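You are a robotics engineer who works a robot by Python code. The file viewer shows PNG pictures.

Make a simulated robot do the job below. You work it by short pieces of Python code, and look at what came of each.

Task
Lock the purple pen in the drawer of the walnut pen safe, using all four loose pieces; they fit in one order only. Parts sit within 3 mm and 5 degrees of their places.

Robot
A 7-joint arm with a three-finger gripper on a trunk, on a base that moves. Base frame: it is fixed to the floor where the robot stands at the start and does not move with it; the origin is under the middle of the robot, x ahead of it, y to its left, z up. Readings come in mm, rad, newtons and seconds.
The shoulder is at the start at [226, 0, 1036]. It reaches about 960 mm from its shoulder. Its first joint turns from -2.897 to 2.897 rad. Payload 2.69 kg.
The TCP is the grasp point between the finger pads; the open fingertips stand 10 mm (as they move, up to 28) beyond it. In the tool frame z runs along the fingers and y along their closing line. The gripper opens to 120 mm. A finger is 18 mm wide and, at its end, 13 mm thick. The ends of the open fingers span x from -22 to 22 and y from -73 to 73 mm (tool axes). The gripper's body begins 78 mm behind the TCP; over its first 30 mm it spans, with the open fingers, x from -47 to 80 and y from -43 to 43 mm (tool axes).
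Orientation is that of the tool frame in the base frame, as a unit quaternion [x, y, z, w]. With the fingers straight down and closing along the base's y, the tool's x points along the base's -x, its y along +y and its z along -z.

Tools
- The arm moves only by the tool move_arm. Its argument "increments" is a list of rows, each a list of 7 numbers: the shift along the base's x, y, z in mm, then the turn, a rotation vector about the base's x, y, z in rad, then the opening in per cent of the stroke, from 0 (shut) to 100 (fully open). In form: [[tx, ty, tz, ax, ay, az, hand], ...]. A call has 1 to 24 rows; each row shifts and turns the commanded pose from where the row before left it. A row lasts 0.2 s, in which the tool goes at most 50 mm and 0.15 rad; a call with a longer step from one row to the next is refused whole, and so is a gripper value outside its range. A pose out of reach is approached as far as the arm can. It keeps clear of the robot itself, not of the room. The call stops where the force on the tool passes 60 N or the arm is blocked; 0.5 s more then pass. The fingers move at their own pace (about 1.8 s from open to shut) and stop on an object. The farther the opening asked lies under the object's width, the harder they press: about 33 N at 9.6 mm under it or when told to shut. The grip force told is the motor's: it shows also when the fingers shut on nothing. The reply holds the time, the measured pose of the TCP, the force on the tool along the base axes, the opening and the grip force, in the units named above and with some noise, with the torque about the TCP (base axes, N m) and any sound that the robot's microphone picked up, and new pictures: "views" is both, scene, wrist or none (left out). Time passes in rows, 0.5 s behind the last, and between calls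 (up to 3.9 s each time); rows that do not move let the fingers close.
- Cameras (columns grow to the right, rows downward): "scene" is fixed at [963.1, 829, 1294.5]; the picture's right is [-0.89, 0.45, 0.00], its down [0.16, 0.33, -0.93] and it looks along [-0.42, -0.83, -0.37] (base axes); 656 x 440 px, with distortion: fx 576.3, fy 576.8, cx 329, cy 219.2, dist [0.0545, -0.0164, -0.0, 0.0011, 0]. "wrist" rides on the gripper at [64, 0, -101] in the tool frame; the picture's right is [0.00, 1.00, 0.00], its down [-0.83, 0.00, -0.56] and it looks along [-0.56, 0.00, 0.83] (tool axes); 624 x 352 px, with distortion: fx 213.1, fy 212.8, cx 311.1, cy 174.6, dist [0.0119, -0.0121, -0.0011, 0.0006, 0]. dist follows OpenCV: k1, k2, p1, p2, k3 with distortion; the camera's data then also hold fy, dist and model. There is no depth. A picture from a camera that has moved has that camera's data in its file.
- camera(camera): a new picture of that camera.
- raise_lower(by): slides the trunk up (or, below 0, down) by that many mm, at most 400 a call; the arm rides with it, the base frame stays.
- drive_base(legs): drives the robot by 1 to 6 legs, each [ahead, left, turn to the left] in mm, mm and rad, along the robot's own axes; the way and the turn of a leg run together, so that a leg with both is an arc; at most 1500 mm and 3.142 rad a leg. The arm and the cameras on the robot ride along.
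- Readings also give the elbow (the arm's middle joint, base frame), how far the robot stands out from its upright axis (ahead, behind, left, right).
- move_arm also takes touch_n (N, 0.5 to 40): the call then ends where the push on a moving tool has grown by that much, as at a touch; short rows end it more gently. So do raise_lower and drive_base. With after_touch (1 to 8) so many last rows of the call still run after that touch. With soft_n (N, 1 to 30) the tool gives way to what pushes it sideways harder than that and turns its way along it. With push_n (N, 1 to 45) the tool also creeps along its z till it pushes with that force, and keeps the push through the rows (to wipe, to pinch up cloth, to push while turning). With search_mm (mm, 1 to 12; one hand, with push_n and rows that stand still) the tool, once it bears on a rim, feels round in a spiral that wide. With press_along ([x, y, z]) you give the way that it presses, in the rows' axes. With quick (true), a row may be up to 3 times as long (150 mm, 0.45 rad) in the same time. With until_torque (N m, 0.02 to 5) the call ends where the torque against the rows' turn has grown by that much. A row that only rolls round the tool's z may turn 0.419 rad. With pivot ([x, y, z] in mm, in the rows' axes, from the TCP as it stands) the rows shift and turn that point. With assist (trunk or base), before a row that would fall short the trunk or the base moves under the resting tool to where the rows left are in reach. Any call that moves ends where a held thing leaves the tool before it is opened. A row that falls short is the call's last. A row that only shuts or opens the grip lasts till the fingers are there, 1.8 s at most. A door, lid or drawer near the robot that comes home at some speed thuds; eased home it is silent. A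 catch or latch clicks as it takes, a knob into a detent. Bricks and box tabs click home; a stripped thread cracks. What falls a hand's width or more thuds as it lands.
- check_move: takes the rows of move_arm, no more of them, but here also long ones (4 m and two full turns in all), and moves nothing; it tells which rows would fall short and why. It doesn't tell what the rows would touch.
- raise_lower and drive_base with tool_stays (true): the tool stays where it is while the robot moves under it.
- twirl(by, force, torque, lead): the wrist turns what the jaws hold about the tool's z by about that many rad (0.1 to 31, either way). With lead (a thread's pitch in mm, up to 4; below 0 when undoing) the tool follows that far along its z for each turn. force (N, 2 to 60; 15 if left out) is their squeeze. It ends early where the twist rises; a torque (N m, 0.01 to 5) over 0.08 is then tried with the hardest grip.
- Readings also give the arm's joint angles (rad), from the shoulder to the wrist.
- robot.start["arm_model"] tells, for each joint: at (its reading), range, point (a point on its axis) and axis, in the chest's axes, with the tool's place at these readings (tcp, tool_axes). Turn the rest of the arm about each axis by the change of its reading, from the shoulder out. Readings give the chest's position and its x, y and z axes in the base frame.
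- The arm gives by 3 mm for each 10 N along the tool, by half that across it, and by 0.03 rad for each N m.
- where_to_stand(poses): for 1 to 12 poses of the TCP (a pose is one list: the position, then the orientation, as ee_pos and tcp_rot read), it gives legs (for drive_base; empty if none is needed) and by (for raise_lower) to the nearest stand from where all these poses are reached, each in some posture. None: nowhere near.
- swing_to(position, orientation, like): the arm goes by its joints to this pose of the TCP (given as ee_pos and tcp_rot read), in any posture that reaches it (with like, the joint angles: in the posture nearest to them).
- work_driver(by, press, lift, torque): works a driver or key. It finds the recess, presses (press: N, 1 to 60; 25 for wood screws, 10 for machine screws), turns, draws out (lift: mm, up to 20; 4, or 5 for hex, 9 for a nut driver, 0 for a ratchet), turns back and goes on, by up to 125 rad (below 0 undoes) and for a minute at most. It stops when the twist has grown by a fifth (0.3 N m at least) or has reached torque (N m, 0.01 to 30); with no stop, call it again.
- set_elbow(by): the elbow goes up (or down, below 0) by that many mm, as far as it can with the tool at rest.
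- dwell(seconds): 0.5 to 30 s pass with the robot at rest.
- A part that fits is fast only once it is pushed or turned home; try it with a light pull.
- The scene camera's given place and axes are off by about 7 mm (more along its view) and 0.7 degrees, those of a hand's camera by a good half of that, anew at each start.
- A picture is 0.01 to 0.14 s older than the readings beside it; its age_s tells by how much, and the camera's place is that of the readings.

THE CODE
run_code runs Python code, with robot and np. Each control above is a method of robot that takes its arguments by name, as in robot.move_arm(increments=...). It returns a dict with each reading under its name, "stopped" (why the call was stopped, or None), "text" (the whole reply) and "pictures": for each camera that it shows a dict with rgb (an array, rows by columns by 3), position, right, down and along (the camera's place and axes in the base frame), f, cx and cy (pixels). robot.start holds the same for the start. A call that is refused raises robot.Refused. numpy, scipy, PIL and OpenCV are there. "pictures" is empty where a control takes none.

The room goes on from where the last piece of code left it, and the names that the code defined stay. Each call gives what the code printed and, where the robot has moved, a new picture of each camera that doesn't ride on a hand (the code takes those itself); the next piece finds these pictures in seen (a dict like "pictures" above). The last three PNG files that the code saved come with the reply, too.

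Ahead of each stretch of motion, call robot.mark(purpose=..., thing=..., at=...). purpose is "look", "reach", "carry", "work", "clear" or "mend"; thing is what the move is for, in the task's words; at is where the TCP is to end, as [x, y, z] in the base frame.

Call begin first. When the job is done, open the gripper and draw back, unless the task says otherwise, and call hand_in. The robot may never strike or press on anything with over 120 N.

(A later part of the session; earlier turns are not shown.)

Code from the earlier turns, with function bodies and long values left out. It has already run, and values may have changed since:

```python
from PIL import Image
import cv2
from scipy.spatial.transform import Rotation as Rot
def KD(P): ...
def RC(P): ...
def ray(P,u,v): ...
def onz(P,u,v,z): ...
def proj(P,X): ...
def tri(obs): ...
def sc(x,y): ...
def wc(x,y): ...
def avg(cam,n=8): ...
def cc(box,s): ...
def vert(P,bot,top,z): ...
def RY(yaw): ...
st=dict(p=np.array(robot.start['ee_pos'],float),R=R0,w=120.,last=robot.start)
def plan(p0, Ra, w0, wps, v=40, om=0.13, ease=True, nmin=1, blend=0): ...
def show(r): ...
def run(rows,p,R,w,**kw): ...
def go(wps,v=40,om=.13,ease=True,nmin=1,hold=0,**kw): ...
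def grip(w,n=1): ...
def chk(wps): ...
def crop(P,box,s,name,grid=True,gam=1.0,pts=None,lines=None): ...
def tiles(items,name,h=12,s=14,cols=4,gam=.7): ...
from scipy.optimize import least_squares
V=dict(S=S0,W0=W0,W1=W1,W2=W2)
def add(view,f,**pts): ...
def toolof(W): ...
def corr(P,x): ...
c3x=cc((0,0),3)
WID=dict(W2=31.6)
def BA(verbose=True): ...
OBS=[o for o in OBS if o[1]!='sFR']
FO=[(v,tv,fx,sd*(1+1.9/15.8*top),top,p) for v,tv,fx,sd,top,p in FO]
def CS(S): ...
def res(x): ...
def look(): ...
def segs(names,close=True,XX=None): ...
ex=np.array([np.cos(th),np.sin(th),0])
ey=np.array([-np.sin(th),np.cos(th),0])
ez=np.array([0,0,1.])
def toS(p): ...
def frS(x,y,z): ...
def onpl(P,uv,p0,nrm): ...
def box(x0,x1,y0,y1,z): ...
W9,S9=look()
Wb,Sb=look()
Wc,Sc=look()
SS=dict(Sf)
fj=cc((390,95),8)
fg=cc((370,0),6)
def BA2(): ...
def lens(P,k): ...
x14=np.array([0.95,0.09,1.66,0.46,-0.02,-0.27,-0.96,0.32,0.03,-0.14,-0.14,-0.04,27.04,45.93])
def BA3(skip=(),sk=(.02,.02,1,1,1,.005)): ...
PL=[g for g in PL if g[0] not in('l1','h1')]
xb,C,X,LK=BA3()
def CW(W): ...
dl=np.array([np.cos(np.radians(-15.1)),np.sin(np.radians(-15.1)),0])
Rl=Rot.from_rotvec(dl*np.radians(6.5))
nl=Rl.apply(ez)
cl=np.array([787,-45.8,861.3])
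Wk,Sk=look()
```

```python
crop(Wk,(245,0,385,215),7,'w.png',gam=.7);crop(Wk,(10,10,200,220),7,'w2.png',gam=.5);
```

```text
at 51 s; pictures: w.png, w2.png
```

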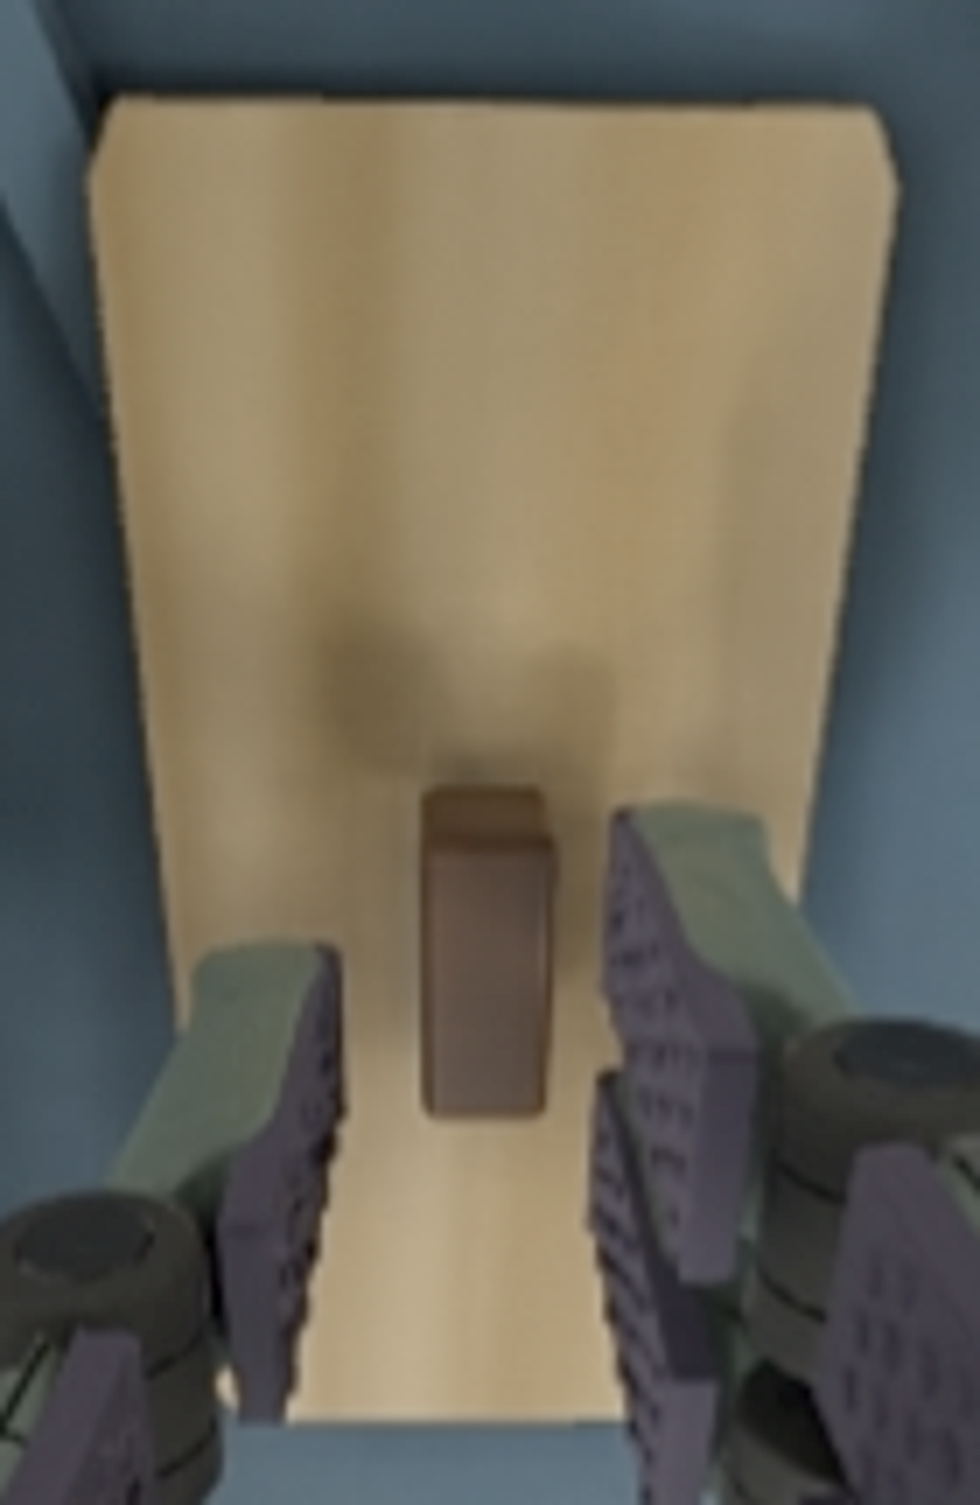

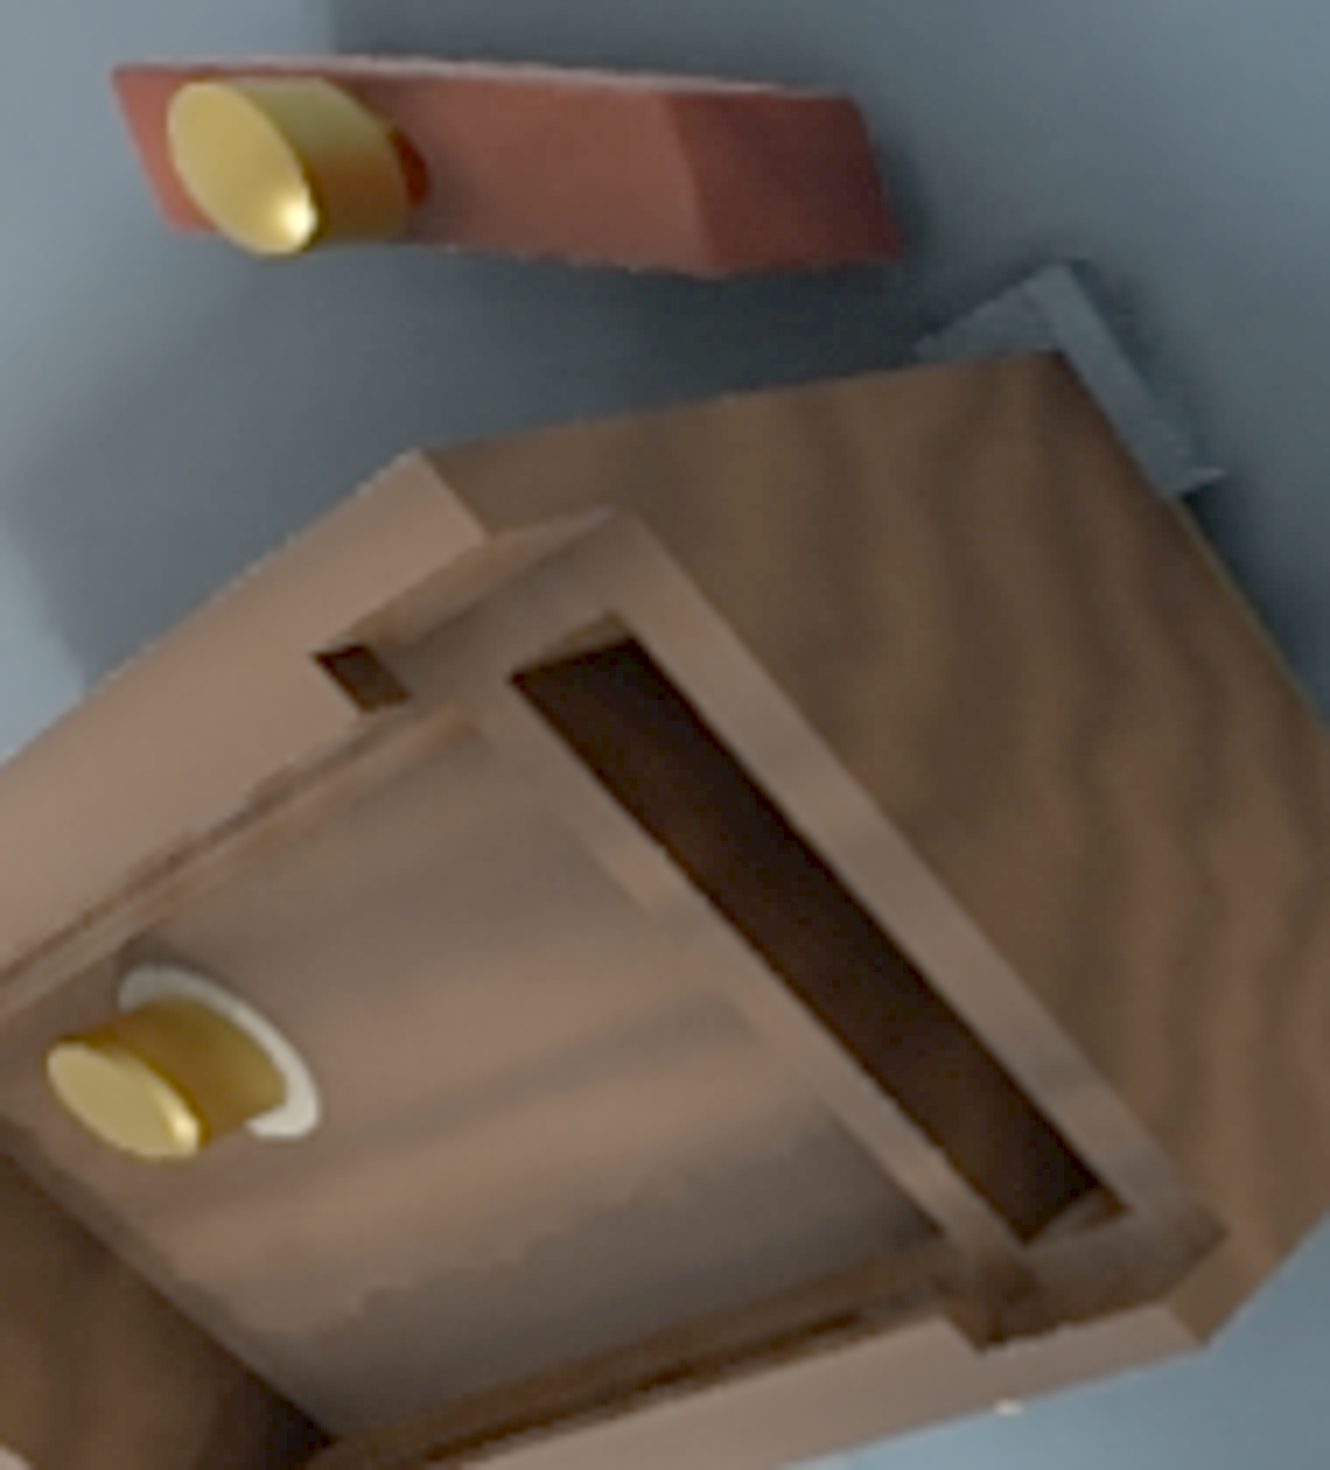

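```python
V['Wk']=Wk
fa=cc((245,0),7);fb=cc((10,10),7)
OBS=[o for o in OBS if o[1] not in('h1','h2','h3','h4')]
add('Wk',fa,l1=(116,96),l2=(874,107))
add('Wk',fb,tRRo=(419,449),tRRi=(487,535),tRlip=(362,714),tFRi=(1163,1304),tFRo=(1206,1344),tFlip=(941,1310),kFo=(1136,1211),kFi=(1027,1249),kRo=(612,609),kRi=(507,679),k1=(110,68),k2=(168,226),k3=(718,280),k4=(662,92),kk=(240,168),blk=(-1,-1))
OBS=[o for o in OBS if not(o[0]=='Wk' and o[1]=='blk')]
add('Wk',c3x,blk=(1259,633),mNR=(1475,653))
add('Wg',fg,k4=(572,298),kRo=(612,684));add('Wj',fj,kRo=(714,218))
OBS=[o for o in OBS if o[1]!='kRi']
PL=[g for g in PL if g[0] not in('k1','kFo')]+[['k1','k2','k3','k4'],['kFo','kFi','kRo']]
xb,C,X,LK=BA3()
P=C['Wk'];print('kRi',toS(onz(P,*fb(507,679),X['kRo'][2])))
print('ledge',toS(onpl(P,fb(625,510),X['tRRi'],ey)),toS(onpl(P,fb(1228,1235),X['tFRi'],ey)),'lip under',toS(onpl(P,fb(412,698),X['tRlip'],ey)))
Lp=np.array([X[k] for k in('l1','l2','l3','l4')]);c=Lp.mean(0);u,s_,vt=np.linalg.svd(Lp-c);nn=vt[2]*np.sign(vt[2][2]);print(c,nn.round(4).tolist(),s_)
t,Rt=toolof(corr(Wk,xb[50:56]));print('tool',t)
for k in Lp: print(Rt.T@(k-t))
print('centre',Rt.T@(c-t),'n',np.degrees(Rt.T@nn))
for p in [(87,178),(899,190),(178,1030),(799,900),(422,786),(543,787)]: print(Rt.T@(onpl(P,fa(*p),c,nn)-t))
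for p in [(421,838),(556,838),(422,1120),(547,1120)]: print(Rt.T@(onpl(P,fa(*p),c+18*nn,nn)-t))
```

```text
cost 71.36119007000305 [ 0.93  1.47  1.48  0.41 -0.02 -0.2  -1.18  0.35  0.24 -0.18 -0.2  -0.03
 27.28 45.93] lens [-0.0062, 0.0056, 0.3907, -0.2407, 0.099, -0.0012]
[[-0.05 -0.02 -0.24 -0.01 -0.04  0.04]
 [-0.91  0.54  0.12  0.02  0.08 -0.07]
 [-0.12  0.73  0.64 -0.01 -0.04  0.02]
 [ 0.41  0.82  1.13  0.04 -0.02  0.12]
 [-0.11 -0.73 -0.37 -0.01 -0.08  0.06]
 [ 0.39 -0.63  0.   -0.02  0.   -0.11]
 [-0.13  1.13 -0.11 -0.02  0.08 -0.07]]
blk [ 695.22 -121.34  866.63] [-101.84 -328.1   866.63] []
k1 [907.84 116.52 874.95] [ 138.19 -117.91  874.95] []
k2 [894.87 122.01 874.97] [ 125.98 -110.89  874.97] [('Wg', [-0.1, -0.9])]
k3 [874.52  65.89 875.  ] [  98.94 -164.11  875.  ] [('Wk', [0.1, -0.8])]
k4 [887.7   60.86 874.79] [ 111.41 -170.71  874.79] []
kFi [788.11  65.01 910.71] [  13.07 -154.45  910.71] [('Wk', [0.1, -0.5])]
kFo [789.58  50.55 910.6 ] [  12.77 -168.98  910.6 ] [('Wg', [0.9, -0.0])]
kRo [850.63  58.13 910.67] [  74.29 -168.9   910.67] []
kb [894.83 121.67 852.33] [ 125.9  -111.22  852.33] []
kk [891.28  91.61 888.63] [ 118.71 -140.63  888.63] []
l1 [866.65 -33.9  865.08] [  78.97 -262.19  865.08] []
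l2 [849.55 -95.48 857.57] [  54.5  -321.24  857.57] [('S', [-0.3, 0.6])]
l3 [707.67 -59.01 857.21] [ -81.88 -267.74  857.21] []
l4 [724.36   3.73 864.76] [ -57.67 -207.5   864.76] []
mFL [898.93 454.7  851.37] [170.56 218.83 851.37] []
mFR [ 973.23 -153.89  851.35] [ 170.13 -394.28  851.35] []
mNL [586.61 416.02 851.37] [-144.15  218.5   851.37] []
mNR [ 661.79 -190.48  851.41] [-143.44 -392.65  851.41] []
pin [ 694.8  -121.22  883.38] [-102.24 -327.92  883.38] [('S', [0.2, 0.6])]
sFL [756.56 217.43 921.33] [  0.33   0.68 921.33] []
sRL [839.31 228.6  921.42] [ 83.83   1.68 921.42] []
sRR [861.04  50.82 921.4 ] [  83.73 -177.42  921.4 ] []
sh [821.6  166.01 898.  ] [ 58.62 -58.29 898.  ] []
tFLo [757.89 219.23 921.39] [  1.87   2.3  921.39] []
tFRi [785.25  41.84 921.41] [   7.41 -177.1   921.41] []
tFRo [779.75  40.82 921.38] [   1.83 -177.44  921.38] []
tFlip [788.22  65.71 921.44] [  13.27 -153.77  921.44] [('S', [-0.6, 0.0])]
tRLi [830.47 219.56 921.54] [ 73.95  -6.22 921.54] [('S', [0.6, 0.6])]
tRLo [840.32 228.82 921.4 ] [ 84.85   1.78 921.4 ] [('S', [-0.5, 0.0])]
tRRi [856.76  50.28 921.48] [  79.42 -177.44  921.48] []
tRRo [862.56  51.09 921.32] [  85.27 -177.34  921.32] []
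tRlip [848.92  73.05 921.52] [  74.41 -153.88  921.52] []
kRi [  73.83 -154.17  910.67]
ledge [  78.98 -177.44  911.16] [   7.7  -177.1   910.99] lip under [  74.52 -153.88  917.67]
[787.06 -46.16 861.16] [-0.0315, -0.1117, 0.9932] [146.84  64.85   0.04]
tool [786.37 -50.31 918.19]
[ 73.06 -30.42  57.2 ]
[72.49 33.93 57.45]
[-74.    35.46  57.05]
[-74.12 -29.89  56.87]
centre [-0.64  2.27 57.14] n [  0.15   0.19 -57.3 ]
[ 67.35 -33.64  57.2 ]
[66.76 37.01 57.43]
[-14.2  -34.01  56.99]
[ 1.86 36.68 57.26]
[14.53 -5.15 57.16]
[14.44  7.74 57.2 ]
[15.1  -4.87 39.16]
[15.12  8.13 39.2 ]
[-16.03  -5.12  39.08]
[-16.02   8.36  39.12]
at 51 s; pictures: none, as the robot has not moved
```

```python
r=go([(st['p']+st['R'].apply([-.4,1.2,26.5]),None,None)],v=11)
r=grip(3,2)
Wl,Sl=look()
crop(Wl,(220,0,410,240),6,'w.png',gam=.7);crop(CS(Sl),(130,205,250,295),10,'s.png',gam=.7);
```

```text
t 51.9 pos [785.4, -48.7, 892.4] eul [-6.37, 0.08, 164.92] F [-0.3, 0.9, -0.2] M [0.02, 0.01, 0.0] w 23.9 ff 0.1 stop None q [-0.651, 1.744, 1.524, 1.545, 1.491, 1.688, -0.634]
   | joints allow a turn about the tool's z of: [3.491, -2.443]
t 53.1 pos [785.4, -48.8, 892.2] eul [-6.37, 0.08, 164.92] F [-0.5, -0.3, 0.0] M [0.03, 0.02, 0.01] w 14.3 ff 32.5 stop None q [-0.651, 1.744, 1.524, 1.545, 1.491, 1.686, -0.634]
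   | mean force: [0.02, -0.24, 0.07] | joints allow a turn about the tool's z of: [3.491, -2.443]
camTCP [786.13 -49.19 891.52] eul [ -6.4    0.25 165.13] cmd [785.43 -50.07 890.47] err [0.7  0.88 1.05]
at 53 s; pictures: scene, w.png, s.png
```

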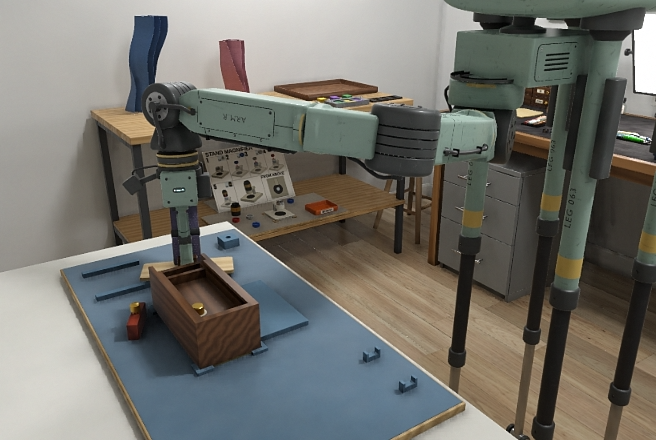

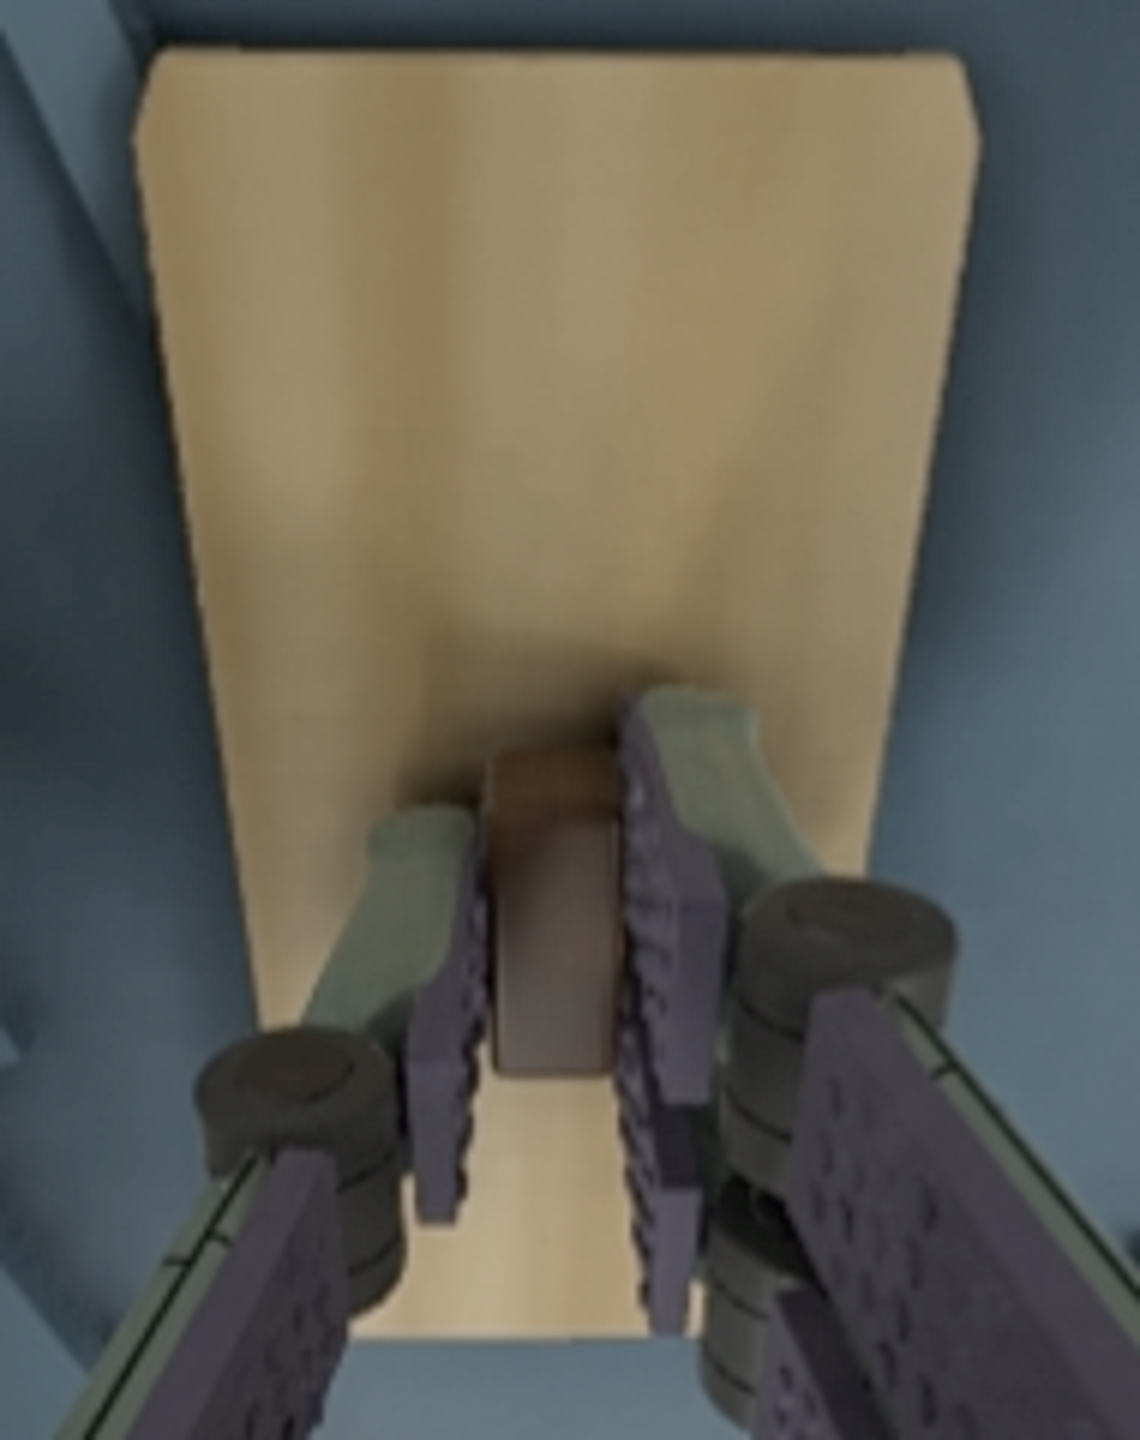

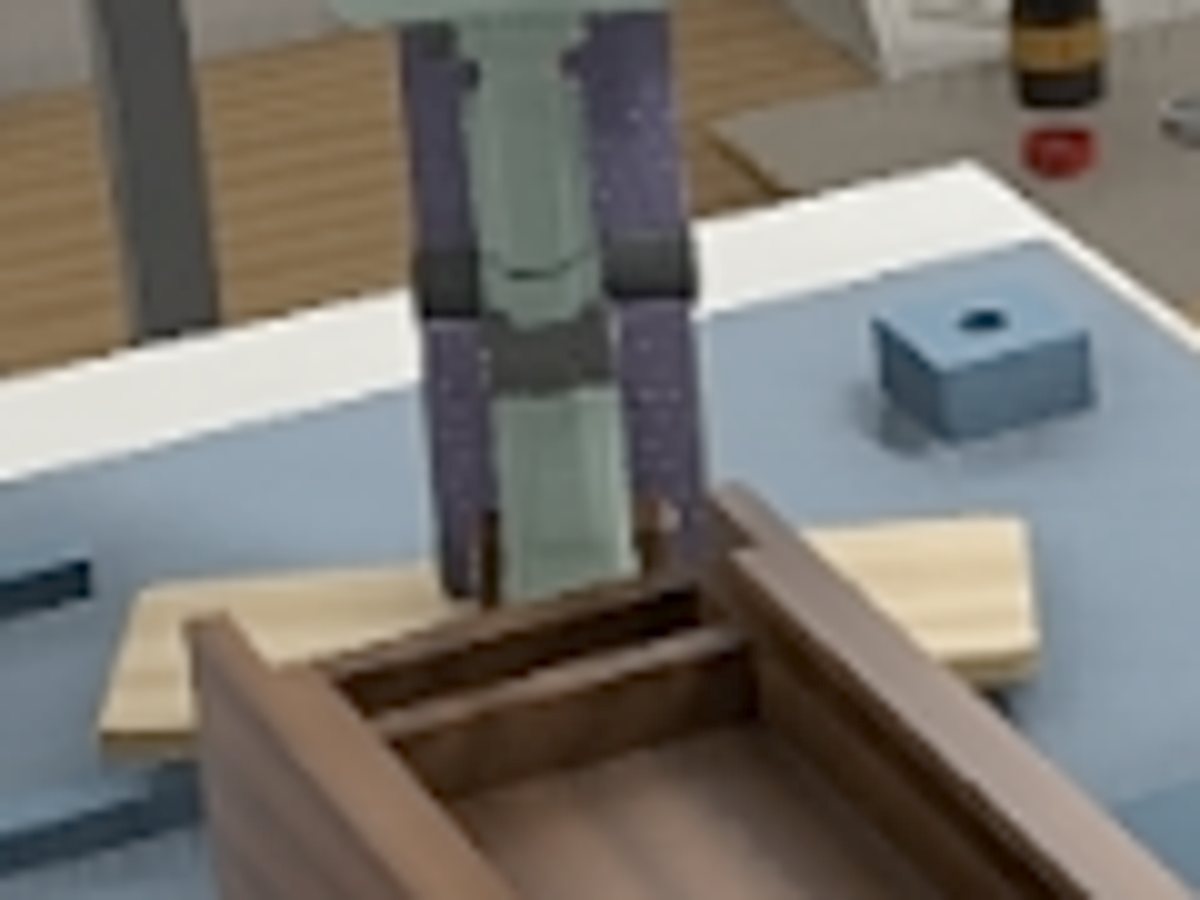

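```python
robot.mark(purpose='carry',thing='sliding lid',at=frS(43.4,-235,948).round(1).tolist())
r=go([(st['p']+20*nl,None,None),(frS(15,-268,935),RY(140),None),(frS(41,-262,963),RY(100),None),(frS(43.2,-236,963),RY(97),None),(frS(43.2,-236,959.5),None,None)],v=20,om=.13,hold=1)
Wm,Sm=look()
print('tool',toS(toolof(Wm)[0]),toS(r['ee_pos']))
LS=box(1.6,85.1,1.9,-177.3,921.4)+box(13.1,74.2,-6.2,-153.8,921.4)
crop(CW(Wm),(190,0,440,292),5,'w.png',gam=.6,lines=LS);crop(CS(Sm),(125,205,245,295),13,'s.png',gam=.7);
```

```text
t 56.4 pos [830.3, -10.2, 961.1] eul [-0.01, -0.16, 97.13] F [0.2, 0.6, -1.2] M [0.04, 0.03, -0.04] w 14.3 ff 32.6 stop None q [-0.627, 1.796, 1.438, 1.25, 1.396, 1.766, 0.789]
   | joints allow a turn about the tool's z of: [2.094, -3.84]
camTCP [829.31 -11.22 961.49] eul [-0.02  0.1  97.37] cmd [827.95 -12.26 959.5 ] err [1.36 1.03 1.99]
tool [  44.67 -235.14  961.49] [  45.78 -234.24  961.1 ]
at 56 s; pictures: scene, w.png, s.png
```

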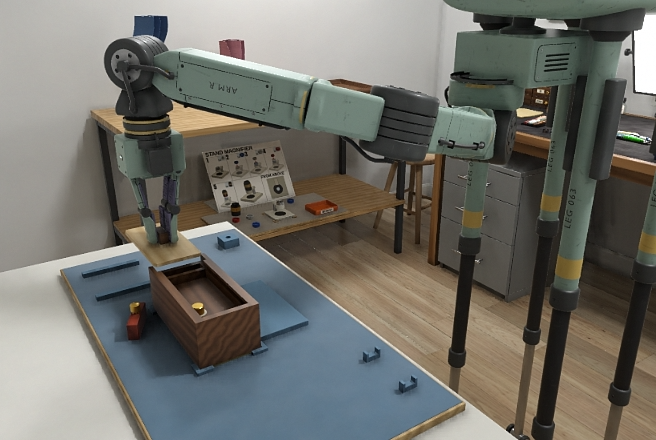

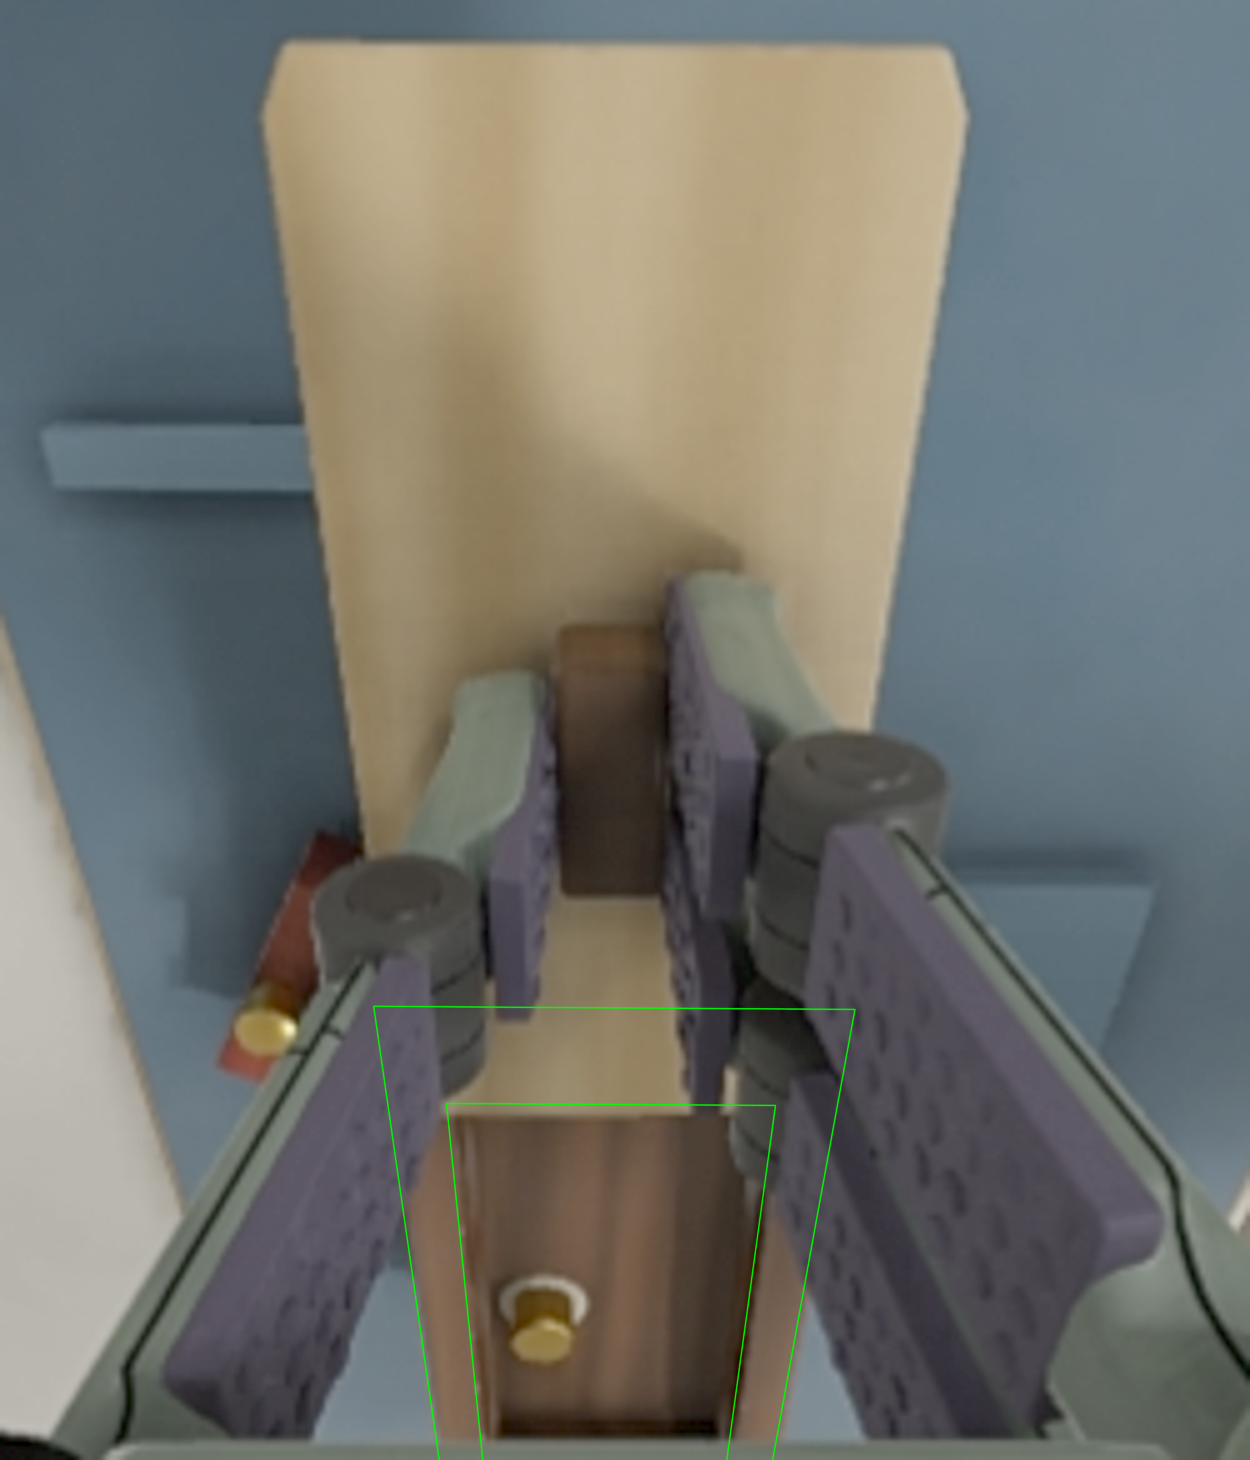

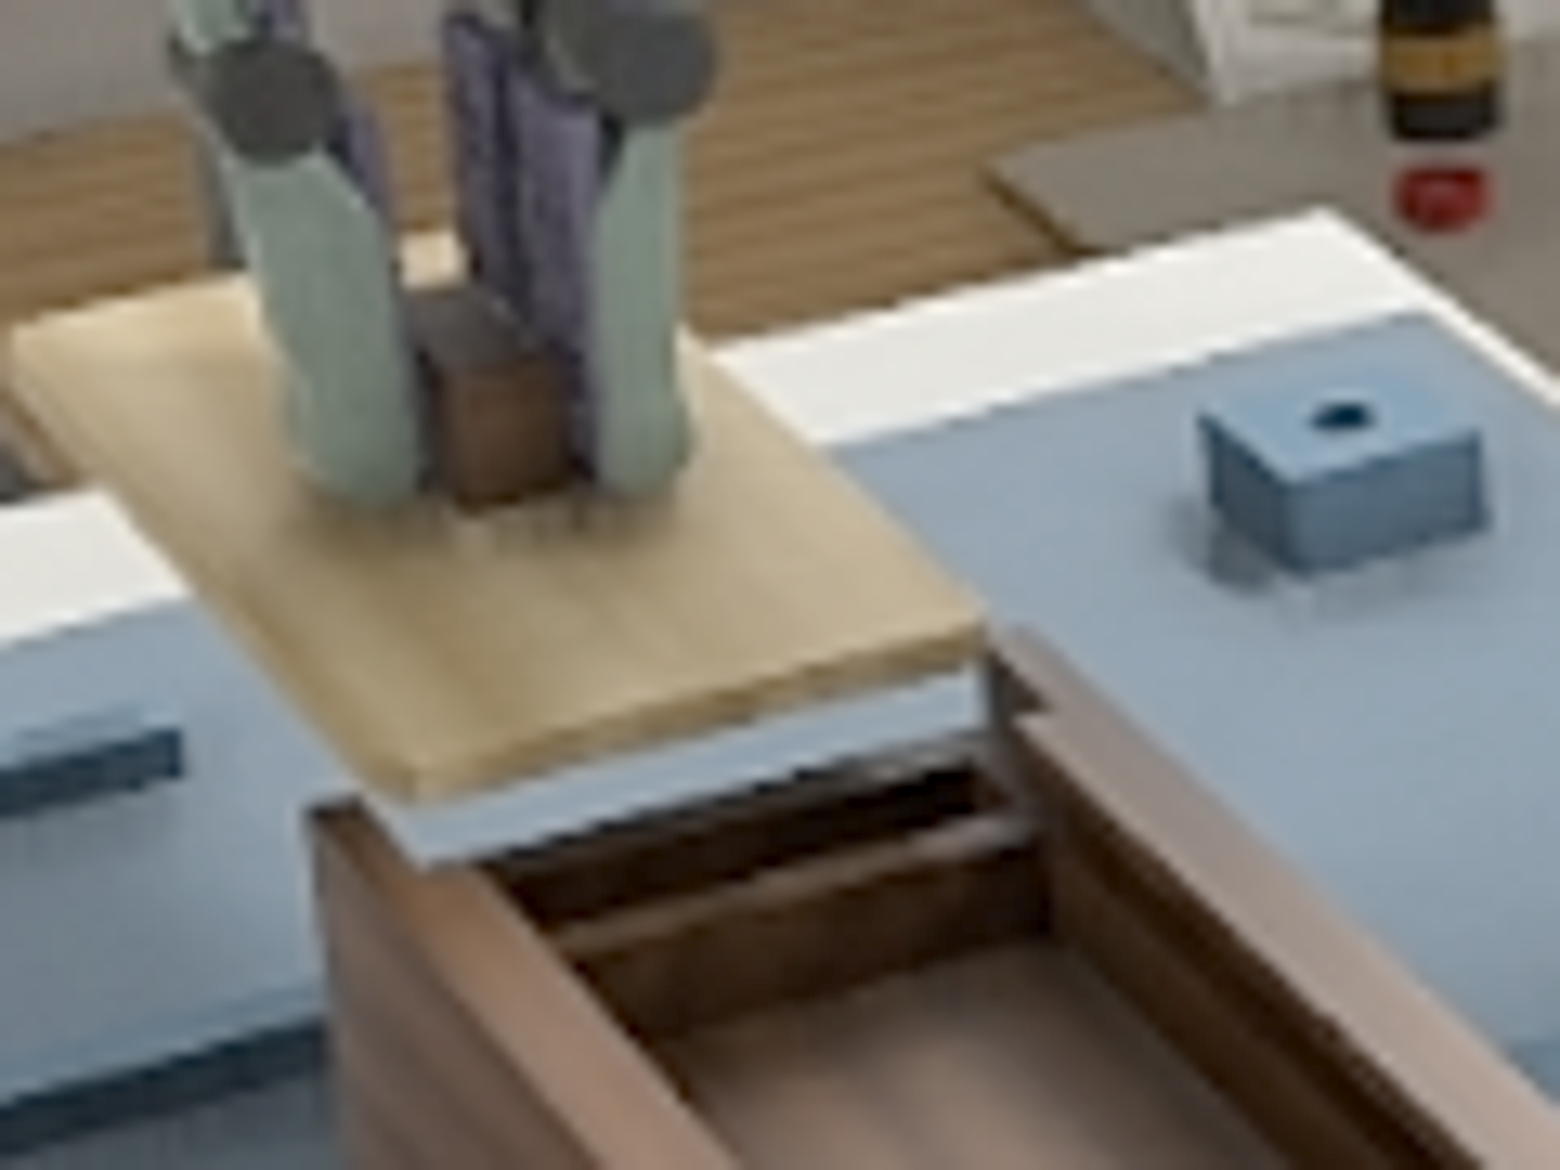

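```python
from scipy.ndimage import map_coordinates,gaussian_filter
def edgepts(P,a,b,n=12,h=2.5):
    # refine an edge between pixel points a,b
    im=P['rgb'].astype(float);a=np.array(a,float);b=np.array(b,float);d=(b-a)/np.linalg.norm(b-a);nr=np.array([-d[1],d[0]]);out=[]
    s=np.arange(-h-1,h+1.01,.1)
    for t in np.linspace(.05,.95,n):
        c=a+t*(b-a);pr=0
        for k in(-1.5,-.5,.5,1.5):
            q=c+k*d+s[:,None]*nr;pr=pr+np.stack([map_coordinates(im[...,ch],[q[:,1],q[:,0]],order=1) for ch in range(3)],1)
        g=np.linalg.norm(gaussian_filter(pr,(5,0),order=(1,0)),axis=1);g[:10]=0;g[-10:]=0
        out.append(c+s[np.argmax(g)]*nr)
    return np.array(out)
def dline(P,pts,A,B):
    K,D=KD(P);nn=cv2.undistortPointsIter(pts[:,None].astype(float),K,D,None,None,(3,40,1e-9))[:,0];d=np.c_[nn,np.ones(len(nn))]@RC(P)
    o=np.array(P['position']);m=np.cross(A-o,B-o);m/=np.linalg.norm(m);return P['f']*(d@m)
fm=cc((190,0),5);gm=cc((125,205),13)
def E(P,f,a,b,**k): return edgepts(P,f(*a),f(*b),**k)
lidW=[(E(Wm,fm,(264,130),(362,840)),(35.35,-70,0),(35.35,70,0)),(E(Wm,fm,(967,130),(872,720)),(-35.35,-70,0),(-35.35,70,0)),(E(Wm,fm,(295,41),(940,46)),(-30,-73.5,0),(30,-73.5,0)),(E(Wm,fm,(460,1116),(680,1117)),(-30,73.5,0),(30,73.5,0))]
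safW=[(E(Wm,fm,(417,1275),(443,1430),n=6),(85.1,-170,921.4),(85.1,0,921.4)),(E(Wm,fm,(806,1310),(783,1430),n=6),(1.6,-170,921.4),(1.6,0,921.4))]
lidS=[(E(Sm,gm,(430,800),(970,662)),(-30,73.5,-5.8),(30,73.5,-5.8)),(E(Sm,gm,(720,360),(960,585)),(-35.35,-70,0),(-35.35,70,0)),(E(Sm,gm,(115,505),(340,765)),(35.35,-70,-5.8),(35.35,70,-5.8)),(E(Sm,gm,(30,322),(230,277),n=6),(-30,-73.5,0),(30,-73.5,0))]
RS=np.array([ex,ey,ez]).T
def fitlid(W,S,lidW,safW,lidS,x0):
    def res(x):
        Pw=CW(corr(W,x[:6]));Ps=CS(S);R=RS@Rot.from_rotvec(np.radians(x[9:12])).as_matrix();c=frS(*x[6:9]);r=[]
        for p,a,b in lidW:r.append(dline(Pw,p,c+R@a,c+R@b)/.3)
        for p,a,b in lidS:r.append(dline(Ps,p,c+R@a,c+R@b)/.5)
        for p,a,b in safW:r.append(dline(Pw,p,frS(*a),frS(*b))/.3)
        r.append(x[:6]/[1.1,1.1,1.1,.12,.12,.12]);return r
    s=least_squares(lambda x:np.concatenate(res(x)),np.r_[np.zeros(6),x0,0,0,0]);print('cam',s.x[:6],'lid',s.x[6:9],'rot',s.x[9:],[round(q.mean(),1) for q in res(s.x)[:-1]]);print('tool',toS(toolof(corr(W,s.x[:6]))[0]));return s.x
xl=fitlid(Wm,Sm,lidW,safW,lidS,[44,-235,930])
xl2=fitlid(Wm,Sm,lidW,safW,[],[44,-235,930])
Ps=CS(Sm);gs=cc((135,245),13)
for nm,a,b,z in [('front outer',(1270,440),(1590,742),921.4),('front inner',(1000,310),(1440,725),921.4),('rear inner',(400,400),(760,830),921.4),('rear outer',(260,400),(770,990),921.4),('end outer',(850,1003),(1580,772),921.4)]:
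    q=np.array([toS(onz(Ps,*p,z)) for p in E(SS,gs,a,b,h=1.5)]);print(nm,q[0],q[-1],q.mean(0))
```

```text
cam [-0.39 -1.87 -0.51 -0.14  0.1  -0.07] lid [  45.52 -237.34  930.71] rot [ 0.   -0.18  0.23] [np.float64(0.1), np.float64(0.1), np.float64(-0.1), np.float64(0.2), np.float64(0.3), np.float64(0.2), np.float64(-0.7), np.float64(-0.3), np.float64(0.4), np.float64(-0.8)]
tool [  45.3  -237.22  960.72]
cam [-1.18 -0.93  1.37 -0.03  0.    0.07] lid [  46.1  -235.24  929.77] rot [ 0.04 -0.32  0.35] [np.float64(-0.0), np.float64(0.1), np.float64(0.0), np.float64(-0.0), np.float64(0.1), np.float64(-0.1)]
tool [  45.86 -235.2   959.79]
front outer [  1.13 -73.08 921.4 ] [  1.25  -5.84 921.4 ] [  1.28 -38.69 921.4 ]
front inner [  12.5  -115.53  921.4 ] [ 12.29 -18.18 921.4 ] [ 12.46 -65.39 921.4 ]
rear inner [  74.08 -131.32  921.4 ] [ 74.24 -36.83 921.4 ] [ 74.18 -82.69 921.4 ]
rear outer [  85.17 -138.3   921.4 ] [ 85.15  -9.9  921.4 ] [ 85.1  -71.57 921.4 ]
end outer [ 75.64   1.85 921.4 ] [  8.77   2.   921.4 ] [ 42.72   1.91 921.4 ]
at 56 s; pictures: none, as the robot has not moved
```

```python
p=st['p']-1.8*ex-11*ey
r=go([(p-1.5*ez,RY(96.75),None),(p-11.5*ez,None,None)],v=5,touch_n=4,hold=1)
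Wn,Sn=look()
def Emodel(P,A,B,**k):
    uv=proj(P,[A,B]);return edgepts(P,uv[0],uv[1],**k)
def lidmeas(W,S,x0):
    c=frS(*x0);Ps=CS(S);Pw=CW(W)
    lw=[(E(W,fm,(264,130),(362,840)),(35.35,-70,0),(35.35,70,0)),(E(W,fm,(967,130),(872,720)),(-35.35,-70,0),(-35.35,70,0)),(E(W,fm,(295,41),(940,46)),(-30,-73.5,0),(30,-73.5,0)),(E(W,fm,(460,1116),(680,1117)),(-30,73.5,0),(30,73.5,0))]
    sw=[(Emodel(Pw,frS(x,-85,921.4),frS(x,-35,921.4),n=6),(x,-170,921.4),(x,0,921.4)) for x in(85.1,1.4)]
    ls=[(Emodel(Ps,c+RS@[-35.35,-10,0],c+RS@[-35.35,50,0]),(-35.35,-70,0),(-35.35,70,0)),(Emodel(Ps,c+RS@[35.35,-40,-5.8],c+RS@[35.35,35,-5.8]),(35.35,-70,-5.8),(35.35,70,-5.8)),(Emodel(Ps,c+RS@[30,-73.5,0],c+RS@[3,-73.5,0],n=6),(-30,-73.5,0),(30,-73.5,0))]
    return fitlid(W,S,lw,sw,ls,x0)
print(toS(r['ee_pos']))
xl=lidmeas(Wn,Sn,[43.3,-247.5,919])
crop(CW(Wn),(230,160,400,292),7,'w.png',gam=.6,lines=LS);crop(CS(Sn),(120,210,240,300),13,'s.png',gam=.7);
```

```text
t 57.9 pos [828.6, -22.6, 948.7] eul [0.08, -0.09, 96.81] F [0.0, -0.4, -0.3] M [-0.01, 0.0, 0.04] w 14.3 ff 33.3 stop None q [-0.616, 1.78, 1.449, 1.272, 1.403, 1.749, 0.768]
   | joints allow a turn about the tool's z of: [2.094, -3.84]
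camTCP [828.34 -23.03 948.96] eul [ 0.1   0.13 96.89] cmd [827.51 -23.4  948.  ] err [0.83 0.36 0.96]
[  42.58 -246.34  948.7 ]
cam [ 0.98 -1.4   0.53 -0.31  0.12 -0.23] lid [  41.6  -248.38  917.41] rot [-0.26 -0.46 -0.43] [np.float64(-0.1), np.float64(0.2), np.float64(0.0), np.float64(-0.0), np.float64(-0.1), np.float64(-0.1), np.float64(0.3), np.float64(0.3), np.float64(-0.5)]
tool [  41.53 -248.17  947.39]
at 58 s; pictures: scene, w.png, s.png
```

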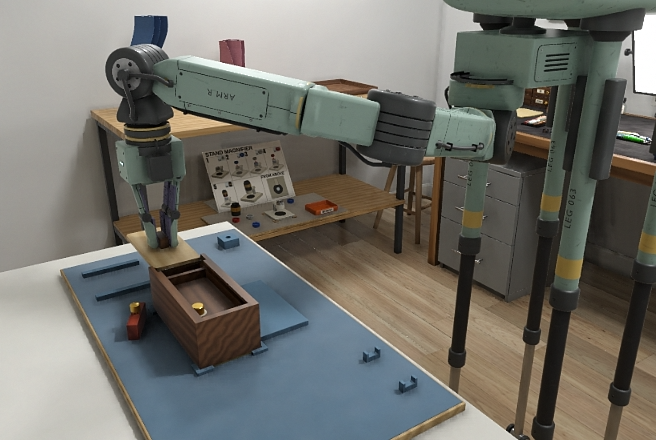

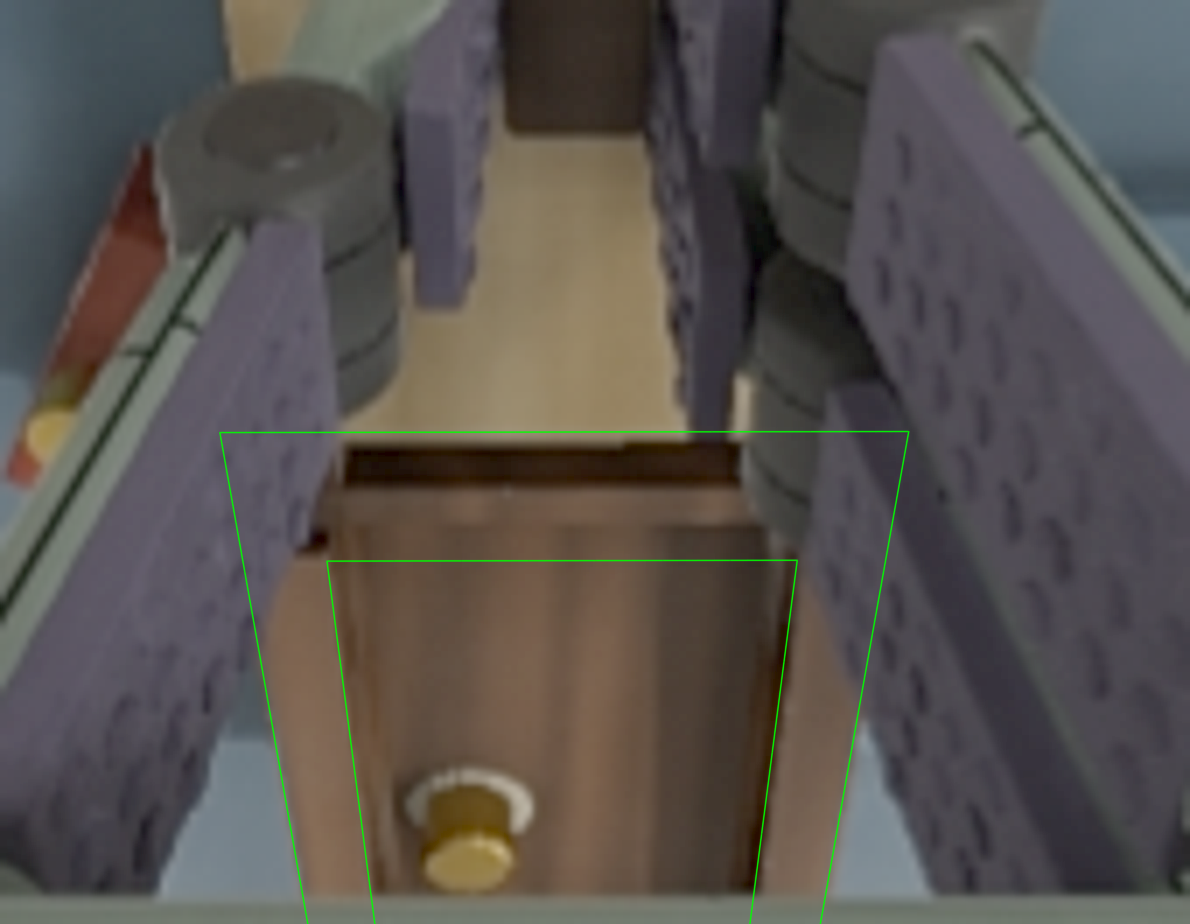

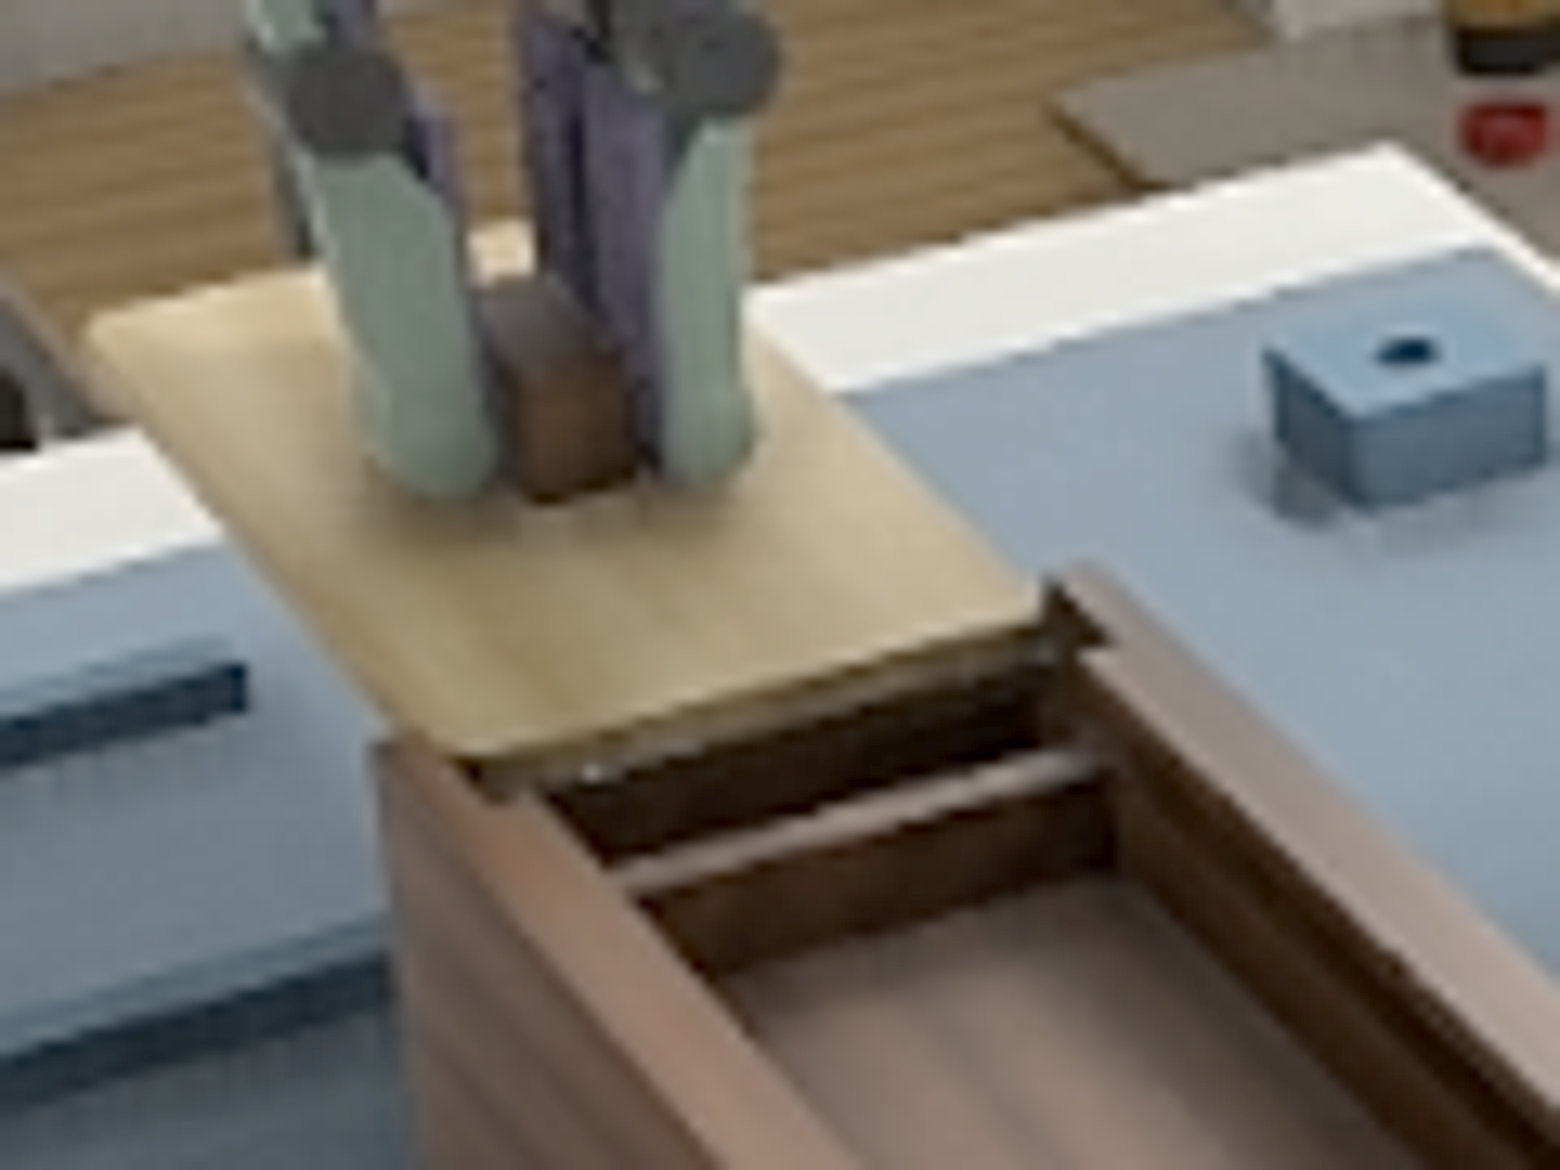

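```python
robot.mark(purpose='work',thing='sliding lid',at=frS(43.3,-80,948).round(1).tolist())
r=go([(st['p']+.2*ex+17*ey-1.5*ez,RY(96.85),None)],v=5,touch_n=6,hold=2)
Wo,So=look();print(toS(r['ee_pos']))
xl=lidmeas(Wo,So,[43.3,-231,917])
crop(CW(Wo),(230,160,400,292),7,'w.png',gam=.6);crop(CS(So),(120,210,240,300),13,'s.png',gam=.7);
```

```text
t 59.5 pos [826.9, -4.2, 946.1] eul [0.08, -0.09, 96.81] F [0.2, 0.0, -0.4] M [0.03, 0.01, 0.01] w 14.3 ff 32.8 stop None q [-0.653, 1.777, 1.447, 1.286, 1.405, 1.747, 0.791]
   | mean force: [-0.04, -0.17, -0.63] | joints allow a turn about the tool's z of: [2.094, -3.84]
camTCP [826.32  -4.55 948.09] eul [ 0.02  0.09 96.84] cmd [825.63  -6.5  946.5 ] err [0.69 1.95 1.59]
[  43.14 -227.87  946.1 ]
cam [ 0.25 -1.21  0.86 -0.33  0.03 -0.04] lid [  42.47 -229.47  916.32] rot [-0.28 -0.55 -0.31] [np.float64(-0.1), np.float64(0.2), np.float64(0.0), np.float64(-0.0), np.float64(-0.1), np.float64(-0.2), np.float64(0.2), np.float64(0.4), np.float64(-0.5)]
tool [  42.33 -229.28  946.34]
at 60 s; pictures: scene, w.png, s.png
```

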